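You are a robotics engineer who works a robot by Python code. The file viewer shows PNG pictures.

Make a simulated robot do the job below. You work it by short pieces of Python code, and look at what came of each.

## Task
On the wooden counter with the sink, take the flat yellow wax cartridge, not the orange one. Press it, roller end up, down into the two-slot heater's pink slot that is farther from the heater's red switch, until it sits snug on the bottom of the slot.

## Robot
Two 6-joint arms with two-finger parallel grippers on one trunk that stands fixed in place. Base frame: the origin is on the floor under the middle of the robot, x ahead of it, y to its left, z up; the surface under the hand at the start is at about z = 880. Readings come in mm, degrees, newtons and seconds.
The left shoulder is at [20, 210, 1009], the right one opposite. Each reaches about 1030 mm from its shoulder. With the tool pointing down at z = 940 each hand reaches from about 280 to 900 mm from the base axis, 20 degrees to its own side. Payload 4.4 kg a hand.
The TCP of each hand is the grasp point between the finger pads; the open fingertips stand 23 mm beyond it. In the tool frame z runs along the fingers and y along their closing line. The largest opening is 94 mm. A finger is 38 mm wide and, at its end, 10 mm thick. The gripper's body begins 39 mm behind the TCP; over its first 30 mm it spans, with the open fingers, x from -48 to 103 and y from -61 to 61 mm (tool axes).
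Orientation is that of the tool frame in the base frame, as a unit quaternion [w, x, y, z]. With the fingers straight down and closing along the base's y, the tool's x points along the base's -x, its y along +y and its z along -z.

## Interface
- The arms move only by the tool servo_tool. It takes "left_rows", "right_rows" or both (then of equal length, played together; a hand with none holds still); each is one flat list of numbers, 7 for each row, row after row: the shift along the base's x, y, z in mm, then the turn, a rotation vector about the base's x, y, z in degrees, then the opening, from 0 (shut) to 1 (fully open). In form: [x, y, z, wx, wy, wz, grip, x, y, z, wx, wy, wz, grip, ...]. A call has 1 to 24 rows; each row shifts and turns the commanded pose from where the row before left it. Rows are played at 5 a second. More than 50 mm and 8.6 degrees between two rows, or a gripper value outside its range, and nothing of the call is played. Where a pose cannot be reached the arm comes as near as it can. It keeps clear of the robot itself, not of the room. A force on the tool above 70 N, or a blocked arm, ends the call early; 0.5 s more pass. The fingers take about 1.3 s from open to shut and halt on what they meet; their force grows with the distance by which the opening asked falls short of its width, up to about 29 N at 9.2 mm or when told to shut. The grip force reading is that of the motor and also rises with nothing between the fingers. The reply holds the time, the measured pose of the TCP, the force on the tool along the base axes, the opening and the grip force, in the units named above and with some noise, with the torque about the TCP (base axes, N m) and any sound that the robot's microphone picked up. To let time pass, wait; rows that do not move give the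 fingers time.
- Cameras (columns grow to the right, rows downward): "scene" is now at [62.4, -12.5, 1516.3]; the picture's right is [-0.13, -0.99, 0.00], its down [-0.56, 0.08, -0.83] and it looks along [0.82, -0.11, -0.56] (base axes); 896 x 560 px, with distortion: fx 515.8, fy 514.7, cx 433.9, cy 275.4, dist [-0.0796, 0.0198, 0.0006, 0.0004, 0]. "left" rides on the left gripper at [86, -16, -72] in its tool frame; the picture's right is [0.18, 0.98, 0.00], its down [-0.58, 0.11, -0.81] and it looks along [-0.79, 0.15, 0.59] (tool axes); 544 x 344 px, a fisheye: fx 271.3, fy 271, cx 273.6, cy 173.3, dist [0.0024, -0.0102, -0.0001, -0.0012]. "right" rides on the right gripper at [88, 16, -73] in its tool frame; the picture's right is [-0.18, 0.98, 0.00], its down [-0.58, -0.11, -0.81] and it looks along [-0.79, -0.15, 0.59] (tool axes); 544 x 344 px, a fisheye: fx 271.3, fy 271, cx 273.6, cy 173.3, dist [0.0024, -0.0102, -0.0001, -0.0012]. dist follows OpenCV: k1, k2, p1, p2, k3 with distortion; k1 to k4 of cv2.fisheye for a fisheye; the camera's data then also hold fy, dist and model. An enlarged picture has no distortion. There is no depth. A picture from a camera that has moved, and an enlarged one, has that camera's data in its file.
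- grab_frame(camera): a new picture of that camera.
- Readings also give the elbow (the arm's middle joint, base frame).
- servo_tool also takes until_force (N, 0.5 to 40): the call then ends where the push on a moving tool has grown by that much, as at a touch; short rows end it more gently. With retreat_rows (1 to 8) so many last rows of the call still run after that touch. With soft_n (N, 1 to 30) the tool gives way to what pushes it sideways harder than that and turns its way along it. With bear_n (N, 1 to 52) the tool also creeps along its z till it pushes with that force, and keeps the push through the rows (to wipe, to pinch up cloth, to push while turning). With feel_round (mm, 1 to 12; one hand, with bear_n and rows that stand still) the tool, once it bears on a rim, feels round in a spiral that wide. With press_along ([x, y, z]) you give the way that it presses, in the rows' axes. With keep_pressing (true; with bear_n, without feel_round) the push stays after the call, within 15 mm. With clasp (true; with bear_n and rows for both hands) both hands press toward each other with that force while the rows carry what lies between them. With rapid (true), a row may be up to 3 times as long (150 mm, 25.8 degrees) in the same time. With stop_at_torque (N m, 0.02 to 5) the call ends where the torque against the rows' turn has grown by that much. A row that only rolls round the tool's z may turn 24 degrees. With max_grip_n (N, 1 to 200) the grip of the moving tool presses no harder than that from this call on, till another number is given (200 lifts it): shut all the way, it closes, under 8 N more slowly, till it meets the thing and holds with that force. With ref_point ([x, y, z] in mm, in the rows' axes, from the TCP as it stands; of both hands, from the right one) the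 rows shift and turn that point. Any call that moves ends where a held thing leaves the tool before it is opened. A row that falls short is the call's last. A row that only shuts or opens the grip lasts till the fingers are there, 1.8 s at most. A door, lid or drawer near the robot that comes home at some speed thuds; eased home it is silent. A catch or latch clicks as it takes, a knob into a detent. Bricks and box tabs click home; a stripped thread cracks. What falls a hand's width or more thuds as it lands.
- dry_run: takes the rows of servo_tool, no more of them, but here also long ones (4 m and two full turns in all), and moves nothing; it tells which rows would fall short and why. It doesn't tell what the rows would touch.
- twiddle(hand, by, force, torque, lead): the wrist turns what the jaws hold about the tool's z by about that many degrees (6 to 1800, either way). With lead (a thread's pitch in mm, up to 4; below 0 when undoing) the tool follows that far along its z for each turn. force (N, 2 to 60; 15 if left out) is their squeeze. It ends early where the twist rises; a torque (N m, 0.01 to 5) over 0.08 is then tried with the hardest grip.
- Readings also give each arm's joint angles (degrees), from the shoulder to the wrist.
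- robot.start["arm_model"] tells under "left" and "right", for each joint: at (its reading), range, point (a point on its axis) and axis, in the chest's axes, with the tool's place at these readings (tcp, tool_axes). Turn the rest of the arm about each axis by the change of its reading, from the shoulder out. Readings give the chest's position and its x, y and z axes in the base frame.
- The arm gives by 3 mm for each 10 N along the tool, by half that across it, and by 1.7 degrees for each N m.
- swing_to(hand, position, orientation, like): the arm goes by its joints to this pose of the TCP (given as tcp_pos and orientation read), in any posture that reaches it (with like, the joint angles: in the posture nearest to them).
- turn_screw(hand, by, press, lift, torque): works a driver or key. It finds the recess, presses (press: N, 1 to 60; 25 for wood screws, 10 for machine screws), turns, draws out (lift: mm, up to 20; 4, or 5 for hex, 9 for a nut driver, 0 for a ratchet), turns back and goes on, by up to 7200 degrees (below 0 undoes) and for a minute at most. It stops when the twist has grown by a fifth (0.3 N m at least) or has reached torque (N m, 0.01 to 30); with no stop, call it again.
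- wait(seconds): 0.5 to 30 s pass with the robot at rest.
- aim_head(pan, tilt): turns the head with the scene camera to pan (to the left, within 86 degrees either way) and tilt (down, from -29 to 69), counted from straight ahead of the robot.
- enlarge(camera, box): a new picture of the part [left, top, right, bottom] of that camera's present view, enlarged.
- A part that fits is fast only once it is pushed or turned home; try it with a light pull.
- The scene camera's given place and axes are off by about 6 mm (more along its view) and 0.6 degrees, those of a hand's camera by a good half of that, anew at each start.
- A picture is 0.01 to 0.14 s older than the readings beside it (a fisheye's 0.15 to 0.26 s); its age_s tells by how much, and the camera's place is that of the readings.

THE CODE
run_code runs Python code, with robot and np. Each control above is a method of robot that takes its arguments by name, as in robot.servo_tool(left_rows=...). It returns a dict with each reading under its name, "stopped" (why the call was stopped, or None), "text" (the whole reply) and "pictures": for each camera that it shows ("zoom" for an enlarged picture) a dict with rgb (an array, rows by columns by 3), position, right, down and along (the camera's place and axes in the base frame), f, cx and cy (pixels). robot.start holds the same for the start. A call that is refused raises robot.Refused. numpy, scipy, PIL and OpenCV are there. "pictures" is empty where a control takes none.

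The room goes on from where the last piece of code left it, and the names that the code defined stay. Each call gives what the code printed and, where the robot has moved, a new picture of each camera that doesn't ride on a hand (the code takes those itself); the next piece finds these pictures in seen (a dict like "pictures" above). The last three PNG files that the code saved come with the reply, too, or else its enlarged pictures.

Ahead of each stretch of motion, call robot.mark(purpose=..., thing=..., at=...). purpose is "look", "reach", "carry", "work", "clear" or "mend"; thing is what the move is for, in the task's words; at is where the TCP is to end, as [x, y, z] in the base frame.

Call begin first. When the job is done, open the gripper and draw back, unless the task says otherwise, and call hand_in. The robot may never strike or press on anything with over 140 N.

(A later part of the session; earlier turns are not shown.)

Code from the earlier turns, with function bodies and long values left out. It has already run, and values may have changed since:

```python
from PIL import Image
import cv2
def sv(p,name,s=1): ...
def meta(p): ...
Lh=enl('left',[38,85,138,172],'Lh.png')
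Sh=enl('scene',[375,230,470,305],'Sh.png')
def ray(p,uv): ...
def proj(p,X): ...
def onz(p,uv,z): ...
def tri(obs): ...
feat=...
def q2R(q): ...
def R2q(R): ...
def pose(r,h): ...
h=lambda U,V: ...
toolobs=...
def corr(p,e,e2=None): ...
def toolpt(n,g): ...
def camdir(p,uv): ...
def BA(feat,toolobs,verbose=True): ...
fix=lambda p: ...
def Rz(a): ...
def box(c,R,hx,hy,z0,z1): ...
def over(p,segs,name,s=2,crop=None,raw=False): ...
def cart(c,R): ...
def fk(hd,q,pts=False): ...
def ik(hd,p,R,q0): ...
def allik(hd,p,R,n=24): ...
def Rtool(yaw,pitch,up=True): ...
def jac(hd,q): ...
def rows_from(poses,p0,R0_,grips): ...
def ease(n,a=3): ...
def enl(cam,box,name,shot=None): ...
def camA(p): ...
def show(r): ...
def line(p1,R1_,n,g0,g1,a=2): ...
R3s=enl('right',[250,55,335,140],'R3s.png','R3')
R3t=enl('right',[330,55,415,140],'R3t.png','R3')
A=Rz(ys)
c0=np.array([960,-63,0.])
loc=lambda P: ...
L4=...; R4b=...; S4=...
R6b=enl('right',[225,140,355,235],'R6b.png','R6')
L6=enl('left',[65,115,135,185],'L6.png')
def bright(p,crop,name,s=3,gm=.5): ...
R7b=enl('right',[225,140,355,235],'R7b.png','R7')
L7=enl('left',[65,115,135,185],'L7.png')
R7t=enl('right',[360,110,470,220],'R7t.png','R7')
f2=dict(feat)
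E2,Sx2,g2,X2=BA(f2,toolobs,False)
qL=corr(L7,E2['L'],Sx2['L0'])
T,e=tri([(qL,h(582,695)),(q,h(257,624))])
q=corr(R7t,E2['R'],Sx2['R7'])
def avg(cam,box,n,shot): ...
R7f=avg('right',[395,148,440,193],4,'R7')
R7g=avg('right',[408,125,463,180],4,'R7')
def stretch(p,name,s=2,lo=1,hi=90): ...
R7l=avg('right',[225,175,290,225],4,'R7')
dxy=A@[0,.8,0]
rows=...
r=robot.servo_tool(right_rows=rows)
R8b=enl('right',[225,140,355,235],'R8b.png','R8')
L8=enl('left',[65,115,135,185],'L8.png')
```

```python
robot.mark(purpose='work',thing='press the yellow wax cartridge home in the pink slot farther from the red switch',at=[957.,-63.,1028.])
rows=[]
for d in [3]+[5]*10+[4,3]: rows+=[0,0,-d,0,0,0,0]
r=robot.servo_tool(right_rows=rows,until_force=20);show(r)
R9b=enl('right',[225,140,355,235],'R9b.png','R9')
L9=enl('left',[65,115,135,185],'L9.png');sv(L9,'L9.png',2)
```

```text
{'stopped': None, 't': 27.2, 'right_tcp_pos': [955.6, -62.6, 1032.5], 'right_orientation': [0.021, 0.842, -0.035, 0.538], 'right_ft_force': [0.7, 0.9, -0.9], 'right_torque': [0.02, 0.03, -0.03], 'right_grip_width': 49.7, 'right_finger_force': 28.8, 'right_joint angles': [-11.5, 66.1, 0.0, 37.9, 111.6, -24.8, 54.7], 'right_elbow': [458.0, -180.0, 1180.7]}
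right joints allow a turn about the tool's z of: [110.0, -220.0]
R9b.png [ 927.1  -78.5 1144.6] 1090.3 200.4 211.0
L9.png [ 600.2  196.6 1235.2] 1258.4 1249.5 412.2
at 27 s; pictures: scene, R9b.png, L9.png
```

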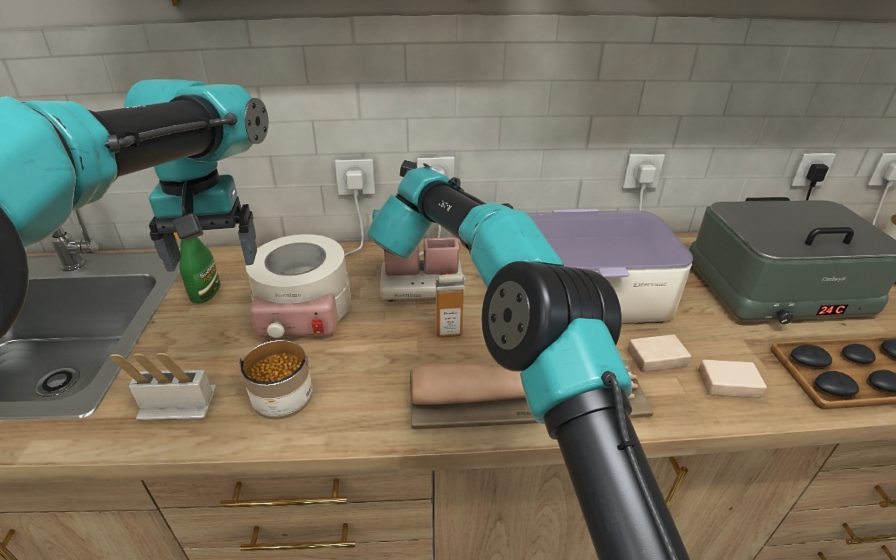

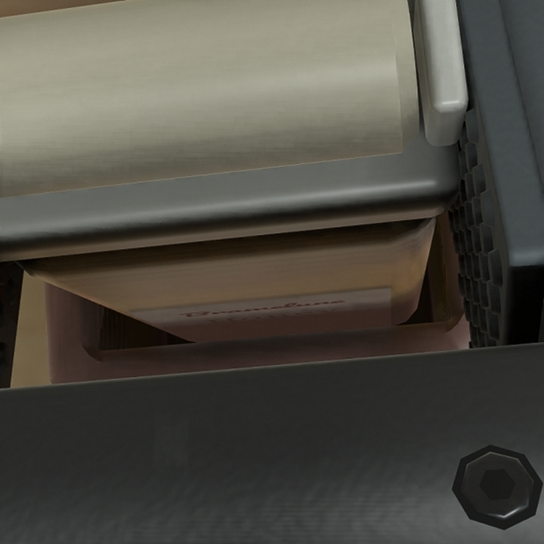

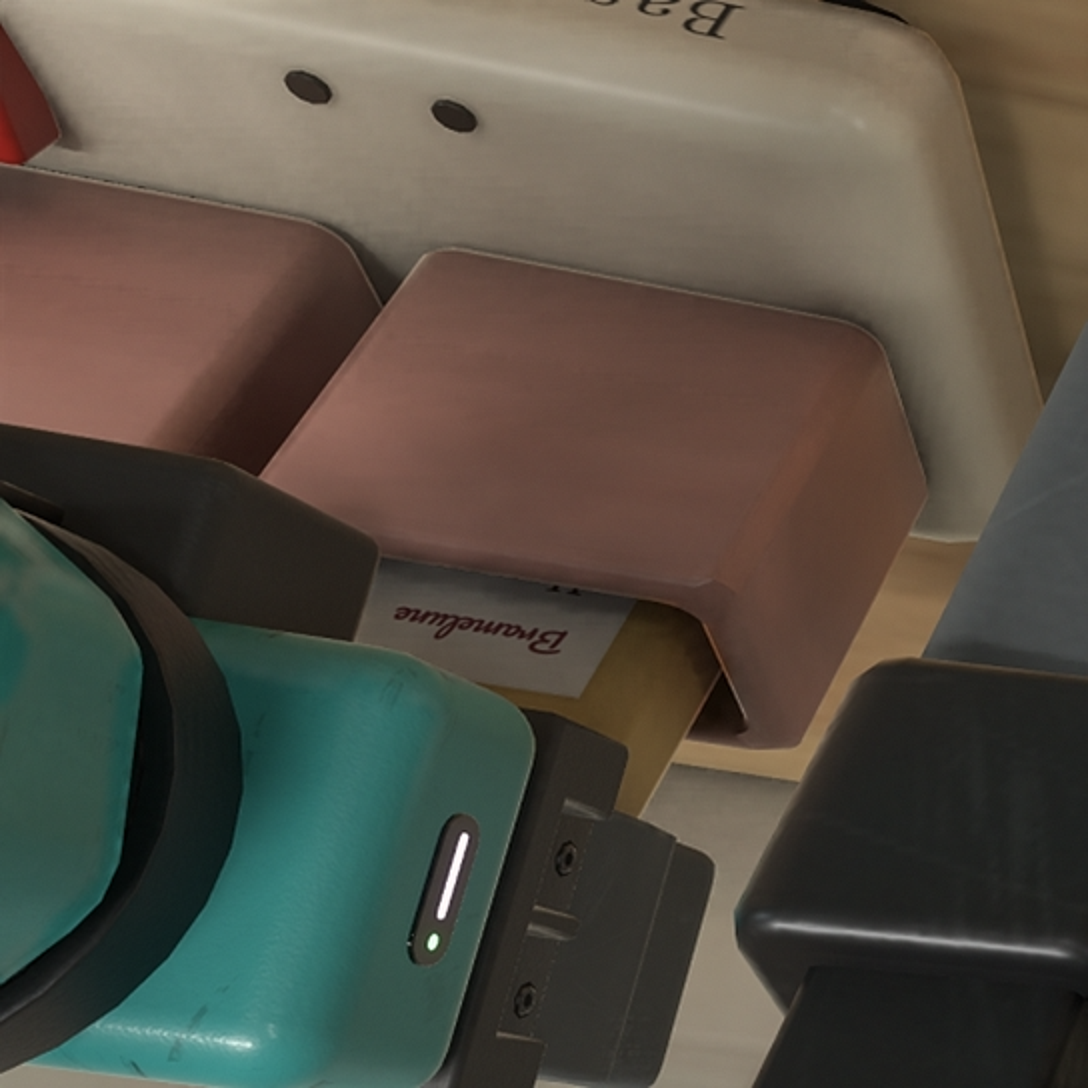

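```python
rows=[]
for d in [2]*8+[1.5,1.5,0,0,0]: rows+=[0,0,-d,0,0,0,0]
r=robot.servo_tool(right_rows=rows);show(r)
R10b=enl('right',[225,140,355,235],'R10b.png','R10')
L10=enl('left',[65,115,135,185],'L10.png');sv(L10,'L10.png',2)
```

```text
{'stopped': None, 't': 29.9, 'right_tcp_pos': [955.6, -63.0, 1031.3], 'right_orientation': [0.022, 0.839, -0.036, 0.543], 'right_ft_force': [0.6, 1.0, 30.4], 'right_mean force': [1.45, 1.05, 30.01], 'right_torque': [-0.13, 0.12, 0.0], 'right_grip_width': 49.7, 'right_finger_force': 29.1, 'right_joint angles': [-11.6, 66.1, 0.0, 38.5, 109.2, -24.3, 57.1], 'right_elbow': [456.2, -180.3, 1181.4]}
right joints allow a turn about the tool's z of: [110.0, -230.0]
R10b.png [ 922.6  -77.9 1140.6] 1090.3 200.4 211.0
L10.png [ 600.6  198.1 1234. ] 1258.4 1249.5 412.2
at 30 s; pictures: scene, R10b.png, L10.png
```

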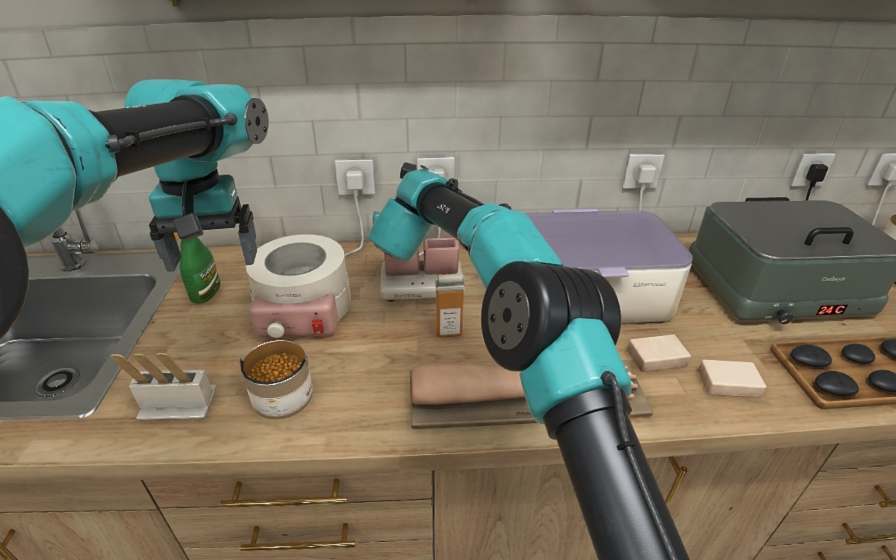

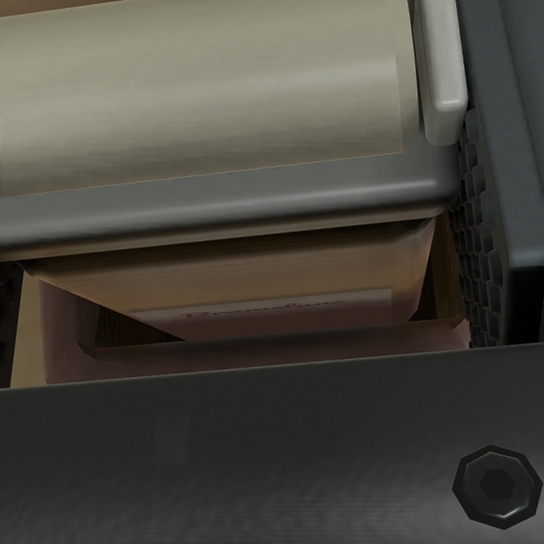

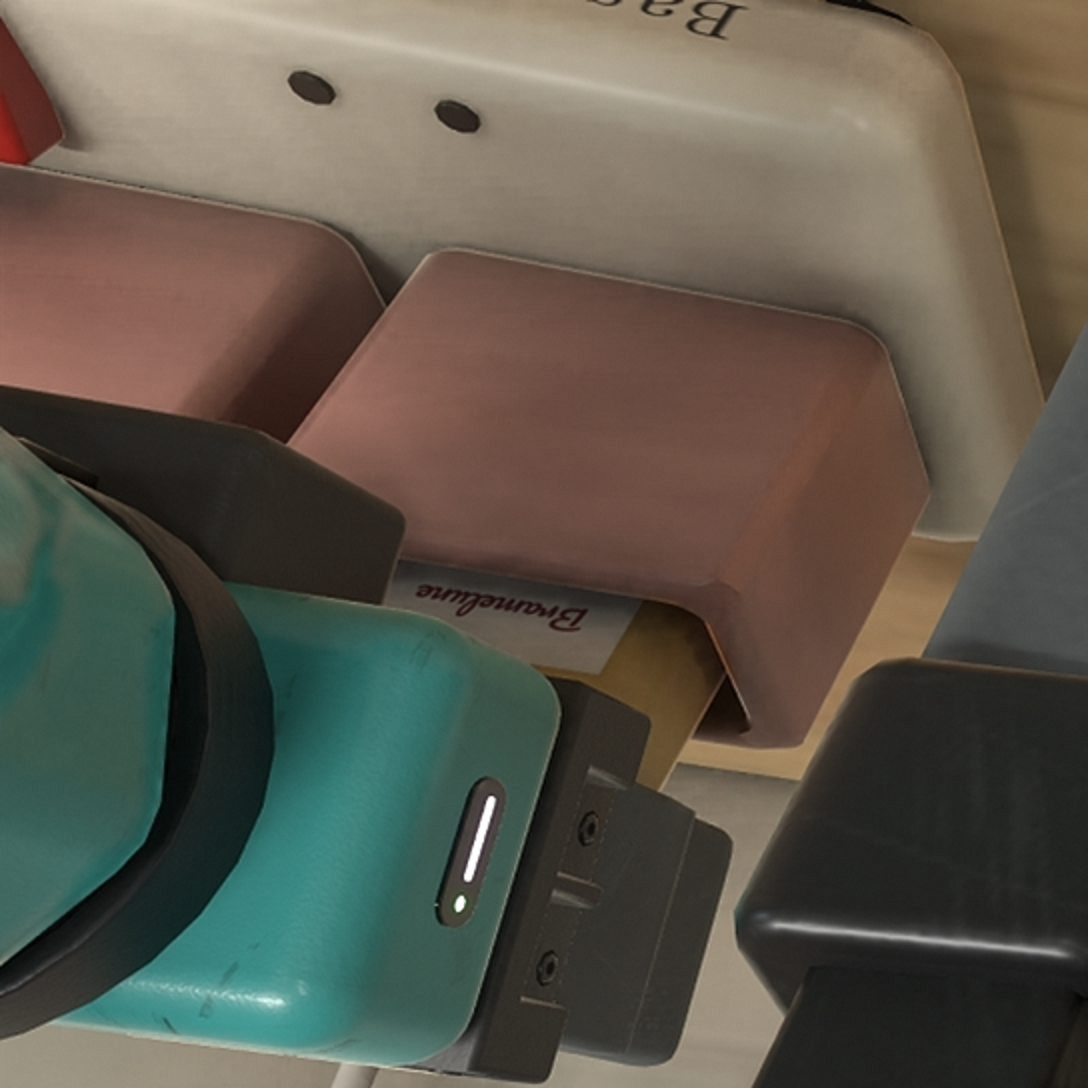

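```python
print(list(r.keys()))
rows=[]
for d in [2]*4+[0,0,0]: rows+=[0,0,-d,0,0,0,0]
r=robot.servo_tool(right_rows=rows);show(r)
R11b=enl('right',[225,140,355,235],'R11b.png','R11')
L11=enl('left',[65,115,135,185],'L11.png');sv(L11,'L11.png',2)
```

```text
['stopped', 'text', 't', 'left_tcp_pos', 'left_orientation', 'left_ft_force', 'left_mean force', 'left_torque', 'left_grip_width', 'left_finger_force', 'left_joint angles', 'left_elbow', 'right_tcp_pos', 'right_orientation', 'right_ft_force', 'right_mean force', 'right_torque', 'right_grip_width', 'right_finger_force', 'right_joint angles', 'right_elbow', "right joints allow a turn about the tool's z of", 'chest position', 'chest axes', 'head pan, tilt', 'pictures']
{'stopped': None, 't': 31.4, 'right_tcp_pos': [955.3, -62.3, 1023.6], 'right_orientation': [0.022, 0.839, -0.036, 0.542], 'right_ft_force': [0.1, 0.6, 30.9], 'right_mean force': [0.25, 0.16, 31.88], 'right_torque': [-0.15, -0.02, -0.01], 'right_grip_width': 49.7, 'right_finger_force': 29.0, 'right_joint angles': [-11.5, 66.5, 0.0, 38.6, 108.2, -24.1, 58.3], 'right_elbow': [456.8, -176.8, 1183.0]}
right joints allow a turn about the tool's z of: [110.0, -230.0]
R11b.png [ 924.4  -77.9 1133.3] 1090.3 200.4 211.0
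L11.png [ 600.5  198.2 1234. ] 1258.4 1249.5 412.2
at 31 s; pictures: scene, R11b.png, L11.png
```

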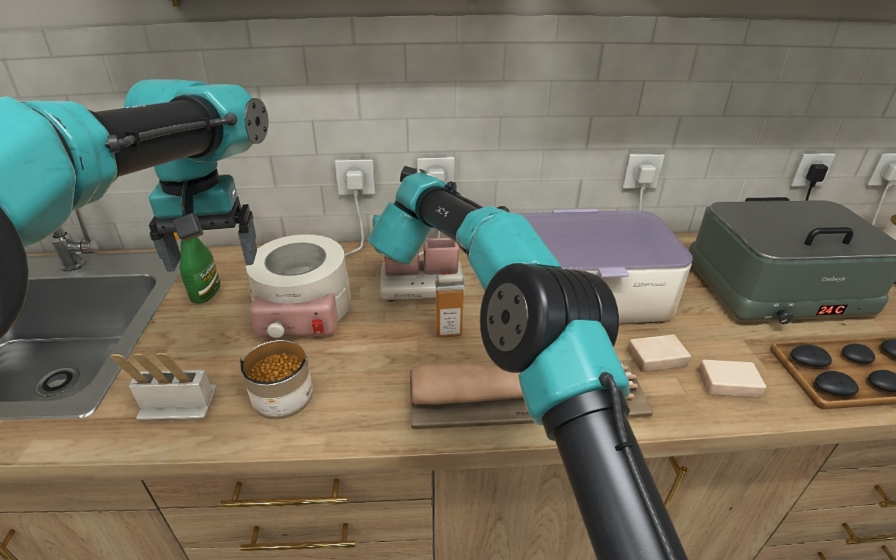

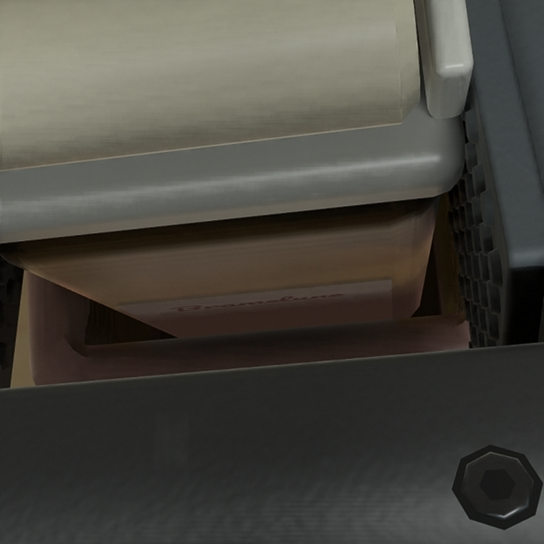

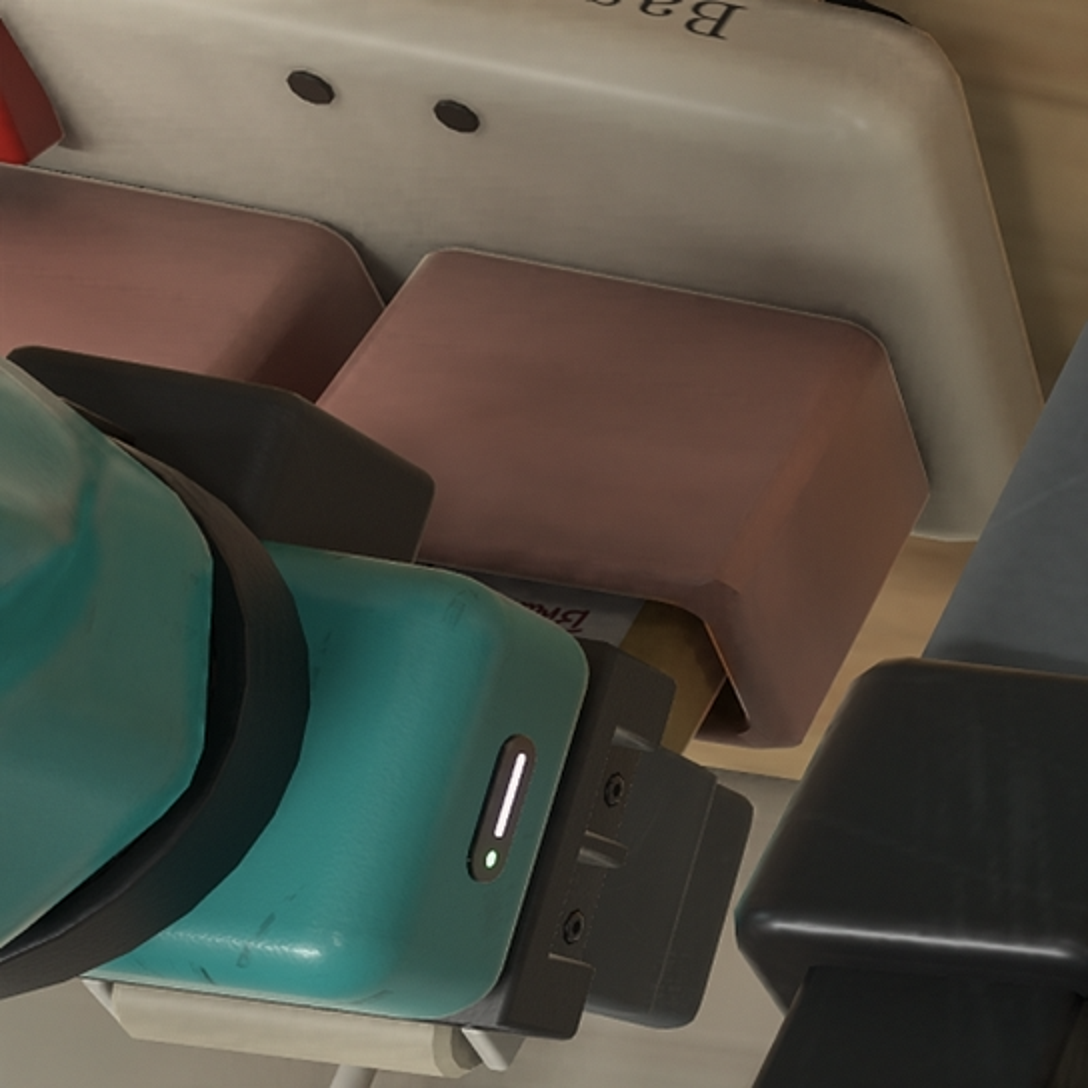

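```python
robot.mark(purpose='work',thing='light pull on the yellow wax cartridge to check that it sits snug',at=[956.,-63.,1025.])
rows=[]
for d in [4,4,4,2.5,1.3,.7,.5,0,0,0,0]: rows+=[0,0,d,0,0,0,0]
r=robot.servo_tool(right_rows=rows);show(r)
R12b=enl('right',[225,140,355,235],'R12b.png','R12')
L12=enl('left',[65,115,135,185],'L12.png');sv(L12,'L12.png',2)
```

```text
{'stopped': None, 't': 33.7, 'right_tcp_pos': [957.7, -62.9, 1023.5], 'right_orientation': [0.021, 0.843, -0.035, 0.536], 'right_ft_force': [0.9, -0.1, 0.4], 'right_mean force': [-0.07, -0.27, 0.26], 'right_torque': [-0.05, -0.04, 0.01], 'right_grip_width': 49.7, 'right_finger_force': 29.2, 'right_joint angles': [-11.3, 66.6, 0.0, 38.0, 110.9, -24.6, 55.5], 'right_elbow': [455.0, -180.6, 1176.9]}
right joints allow a turn about the tool's z of: [110.0, -230.0]
R12b.png [ 926.2  -76.9 1135.2] 1090.3 200.4 211.0
L12.png [ 600.8  198.3 1236. ] 1258.4 1249.5 412.2
at 34 s; pictures: scene, R12b.png, L12.png
```

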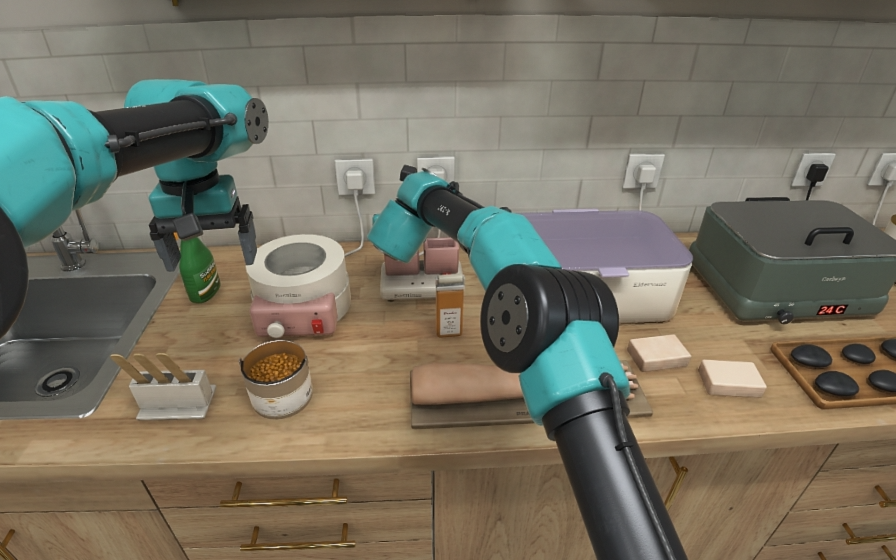

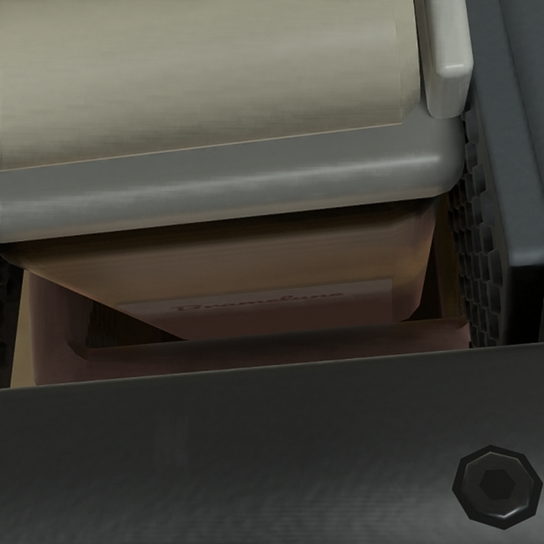

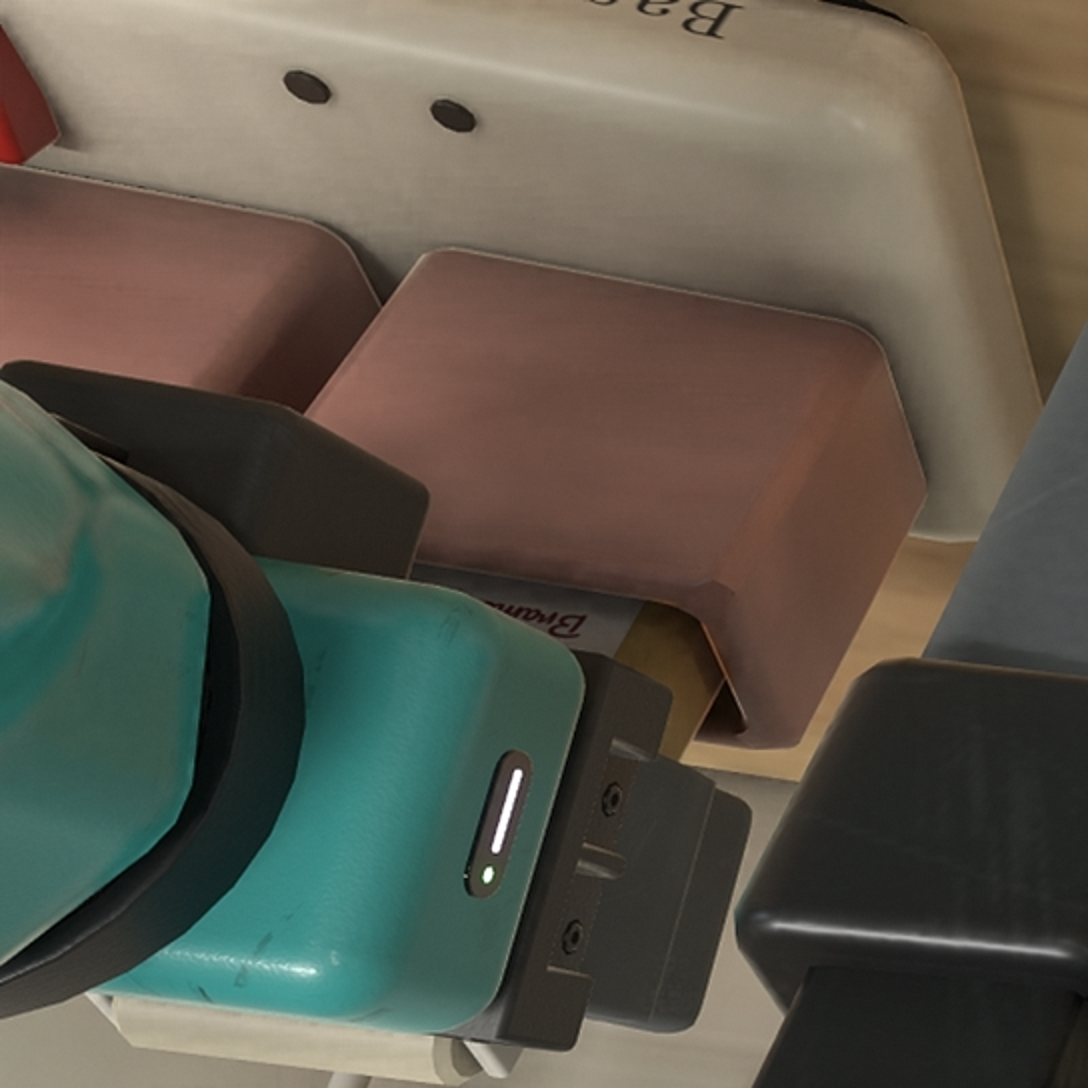

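```python
rows=[]
for d in [.8,.8,0,0,0,0]: rows+=[0,0,d,0,0,0,0]
r=robot.servo_tool(right_rows=rows);show(r)
R13b=enl('right',[225,140,355,235],'R13b.png','R13')
L13=enl('left',[65,115,135,185],'L13.png');sv(L13,'L13.png',2)
def shift(a,b,bx):
    f=lambda p:cv2.cvtColor(np.asarray(p['rgb'],'uint8'),cv2.COLOR_RGB2GRAY).astype('float32')
    T=f(a)[bx[1]:bx[3],bx[0]:bx[2]];W=np.array([[1,0,bx[0]],[0,1,bx[1]]],'float32')
    c,W=cv2.findTransformECC(T,f(b),W,cv2.MOTION_TRANSLATION,(3,100,1e-6),None,3);return round(c,3),W[:,2]-bx[:2]
print('B',shift(L12,L13,[272,302,298,318]),'led',shift(L12,L13,[130,25,250,75]),'B vs first',shift(L12,L6,[272,302,298,318]))
```

```text
{'stopped': None, 't': 35.0, 'right_tcp_pos': [956.8, -63.1, 1024.7], 'right_orientation': [0.02, 0.844, -0.035, 0.535], 'right_ft_force': [0.5, 0.2, -1.7], 'right_mean force': [0.05, -0.07, -1.03], 'right_torque': [-0.01, -0.01, 0.0], 'right_grip_width': 49.7, 'right_finger_force': 29.2, 'right_joint angles': [-11.3, 66.6, 0.0, 37.8, 111.5, -24.7, 55.0], 'right_elbow': [458.7, -179.6, 1178.2]}
right joints allow a turn about the tool's z of: [110.0, -230.0]
R13b.png [ 926.7  -78.  1137.6] 1090.3 200.4 211.0
L13.png [ 600.8  198.3 1236. ] 1258.4 1249.5 412.2
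B (0.376, array([1.9 , 0.75])) led (1.0, array([0.22, 0.07])) B vs first (0.416, array([ 5.53, -2.14]))
at 35 s; pictures: scene, R13b.png, L13.png
```

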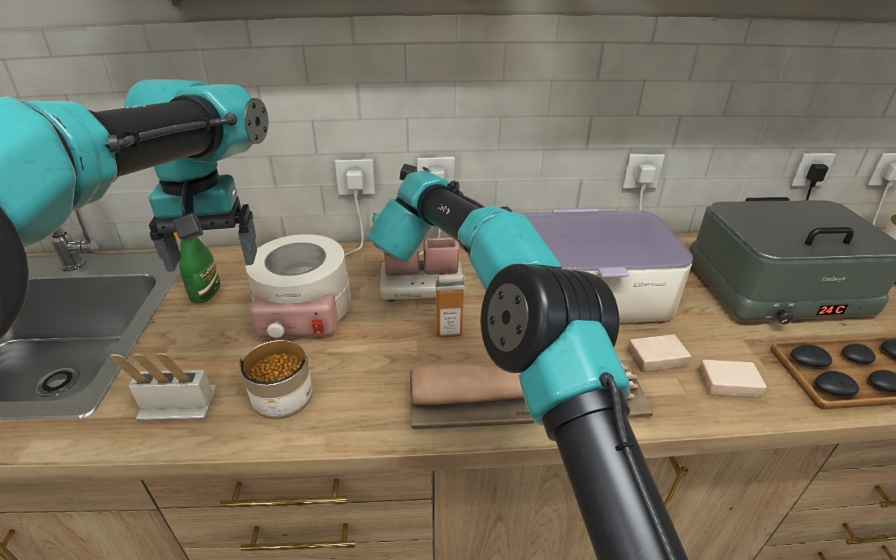

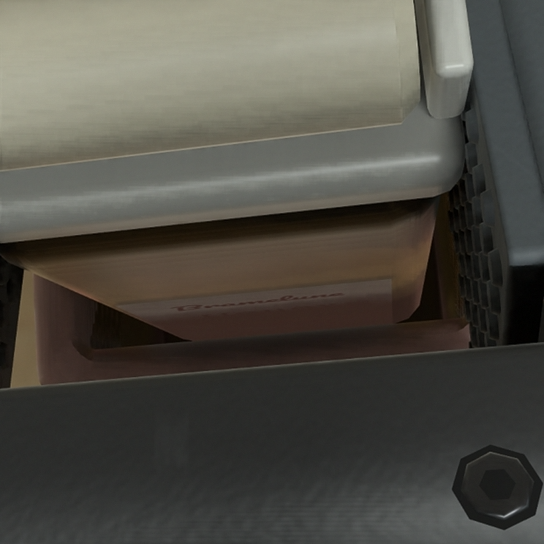

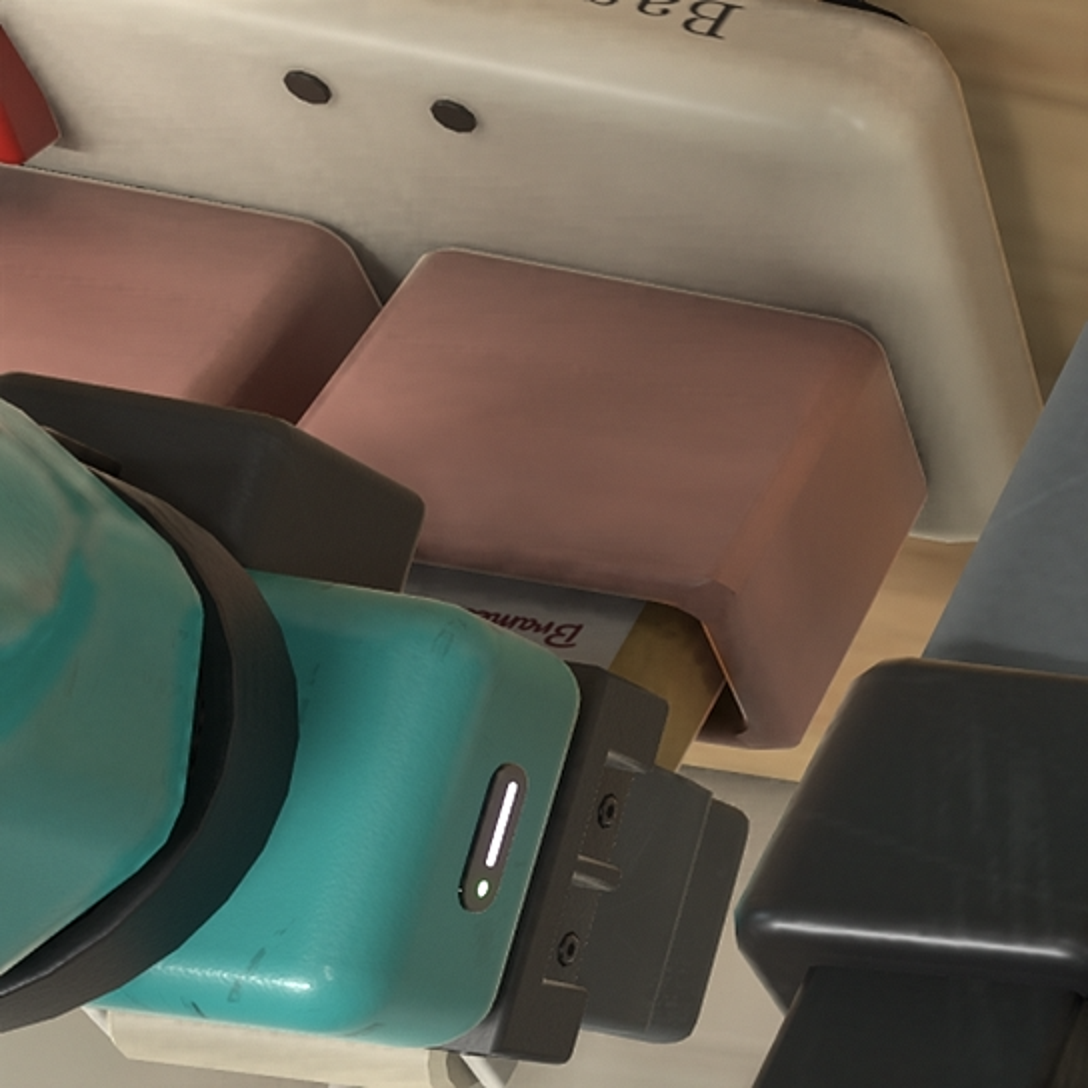

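```python
def rect(p,z,xr,yr,s=16):
    q=fix(p);xs=np.arange(xr[1],xr[0],-1/s);ys_=np.arange(yr[1],yr[0],-1/s)
    Y,Xx=np.meshgrid(ys_,xs);P=np.stack([Xx,Y,np.full_like(Y,z)],-1).reshape(-1,3)@A.T+c0
    uv=proj(q,P).reshape(Y.shape+(2,)).astype('float32')
    return cv2.remap(np.asarray(p['rgb'],'float32'),uv[...,0],uv[...,1],cv2.INTER_LINEAR),xs,ys_
import PIL.ImageDraw as ID
def prof(items,name):
    W,Hh=1100,170;im=Image.new('RGB',(W,Hh*len(items)),'white');dr=ID.Draw(im)
    for k,(lab,p,z,ax,rng,band) in enumerate(items):
        if ax=='x': a,t,_=rect(p,z,rng,band);v=a.mean(1)
        else: a,_,t=rect(p,z,band,rng);v=a.mean(0)
        X_=lambda u:(u-rng[0])/(rng[1]-rng[0])*W
        for u in range(int(rng[0]),int(rng[1])+1):
            dr.line([X_(u),k*Hh+12,X_(u),k*Hh+Hh-14],fill=(200,200,200) if u%5==0 else (238,238,238))
            if u%5==0: dr.text((X_(u)-6,k*Hh+Hh-13),str(u),fill='black')
        for c,col in enumerate(['red','green']): dr.line([(X_(u),k*Hh+Hh-14-(w/200)**.6*(Hh-28)) for u,w in zip(t,v[:,c])],fill=col)
        dr.text((2,k*Hh),lab+' cam '+str(loc(fix(p)['position']).round(1)),fill='blue')
    im.save(name)
prof([('R3s x',R3s,979,'x',(-35,25),(-15,15)),('R3t x',R3t,979,'x',(-35,25),(-85,-72)),('R7t x',R7t,979,'x',(-35,25),(-80,-72)),('R7t x2',R7t,979,'x',(-35,25),(-106,-100)),('R3s y',R3s,979,'y',(-40,40),(-17.5,-16.5)),('R3s y2',R3s,979,'y',(-40,40),(12,14))],'a.png')
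prof([('R7t y',R7t,979,'y',(-122,-70),(-12,-5)),('R3t y',R3t,979,'y',(-122,-70),(-18,-17.3)),('R4b y',R4b,979,'y',(-40,40),(-17.5,-15.5)),('R8b y',R8b,979,'y',(-40,40),(-17.5,-15.5)),('R7l y',R7l,979,'y',(0,40),(-20,-19)),('R7l x',R7l,979,'x',(-30,-10),(18,22))],'b.png')
ims=[rect(R3t,979,(-32,24),(-122,-44),12)[0],rect(R7t,979,(-32,24),(-122,-44),12)[0]]
Image.fromarray((np.clip(np.vstack(ims)/190,0,1)**.7*255).astype('uint8')).save('c.png')
```

```text
at 35 s; pictures: a.png, b.png, c.png
```

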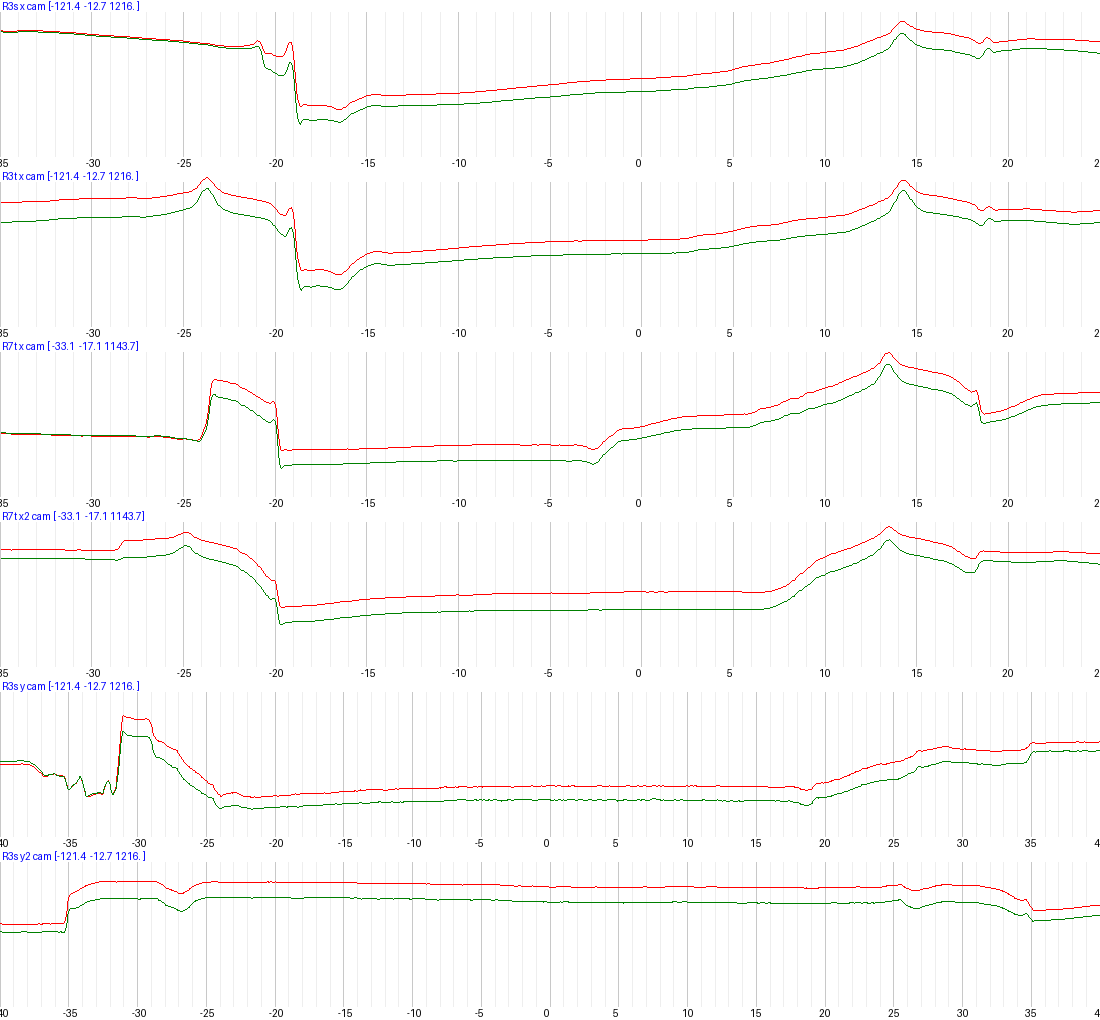

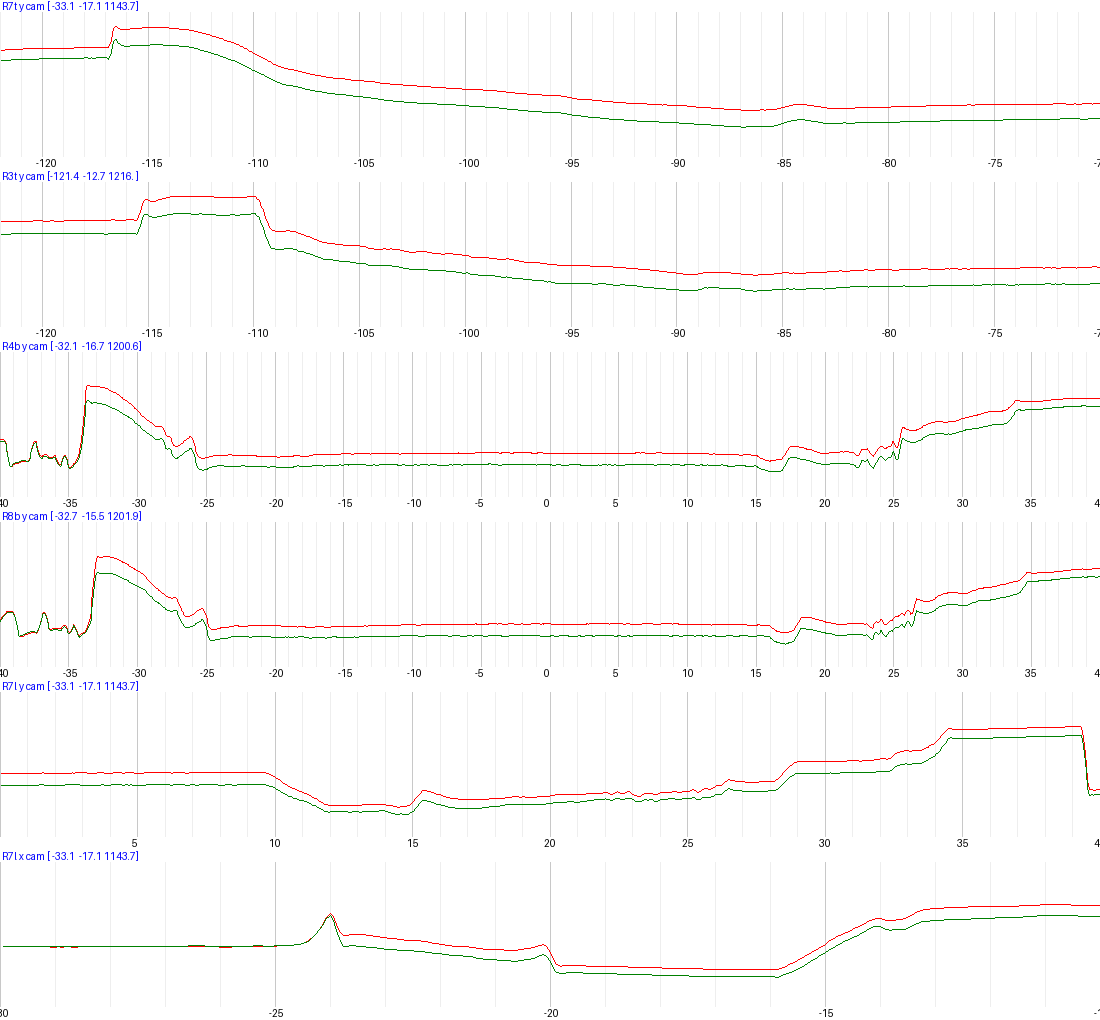

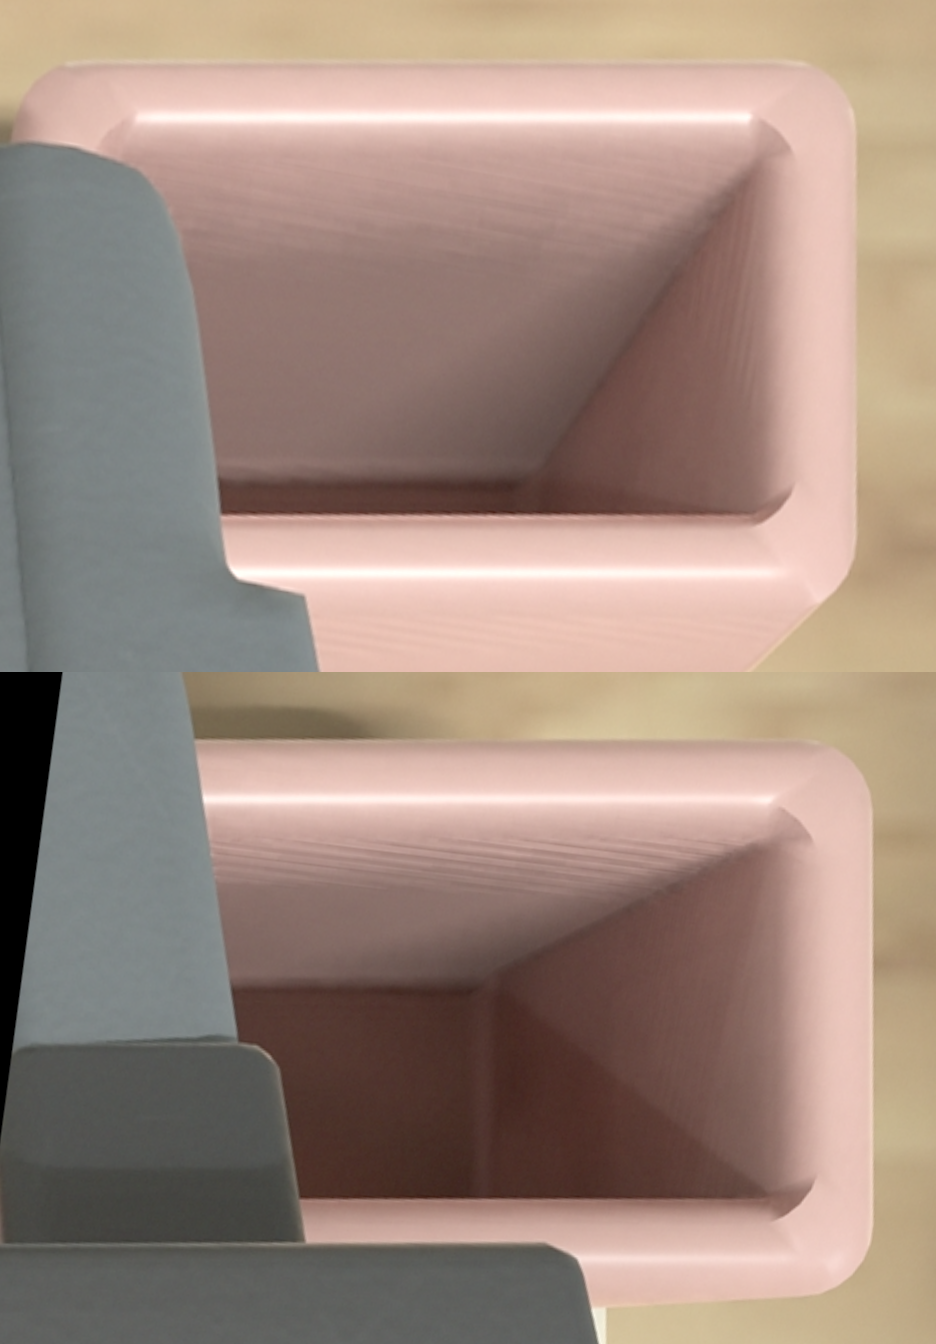

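```python
prof([('Sh x',Sh,979,'x',(-40,30),(-15,15)),('Sh x base',Sh,918,'x',(-45,-5),(-15,15)),('Lh x',Lh,979,'x',(-40,30),(-15,15)),('L6 x',L6,979,'x',(-40,30),(5,20)),('L6 x base',L6,918,'x',(-45,-5),(-15,15)),('L4 y',L4,979,'y',(-45,45),(-16,-12))],'a.png')
def rectx(p,x,yr,zr,s=12):
    q=fix(p);zs=np.arange(zr[1],zr[0],-1/s);ys_=np.arange(yr[1],yr[0],-1/s)
    Y,Z=np.meshgrid(ys_,zs);P=np.stack([np.full_like(Y,x),Y,Z],-1).reshape(-1,3)@A.T+c0
    uv=proj(q,P).reshape(Y.shape+(2,)).astype('float32')
    im=Image.fromarray(cv2.remap(np.asarray(p['rgb'],'uint8'),uv[...,0],uv[...,1],cv2.INTER_CUBIC));dr=ID.Draw(im)
    for z in range(int(zr[0]),int(zr[1])):
        v=(zr[1]-z)*s;dr.line([im.width//2,v,im.width//2+(14 if z%5==0 else 6),v],fill='blue')
        if z%5==0: dr.text((im.width//2+16,v-5),str(z),fill='blue')
    return np.array(im)
Image.fromarray(np.hstack([rectx(L6,-14.3,(0,30),(965,1005),16),rectx(L4,-13,(0,30),(965,1005),16),rectx(S4,-13,(0,30),(965,1005),16)])).save('b.png')
prof([('R6b x',R6b,979,'x',(-30,0),(-10,10)),('R6b x label top',R6b,992,'x',(-30,0),(-10,10)),('R6b y',R6b,979,'y',(0,45),(-21.5,-20.5)),('L6 y base',L6,918,'y',(20,55),(-15,10))],'c.png')
print(loc(onz(fix(R6b),h(257,624),992)),loc(onz(fix(R6b),h(781,574),992)))
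```

```text
[-16.67  17.45 992.  ] [-16.59 -18.43 992.  ]
at 35 s; pictures: a.png, b.png, c.png
```

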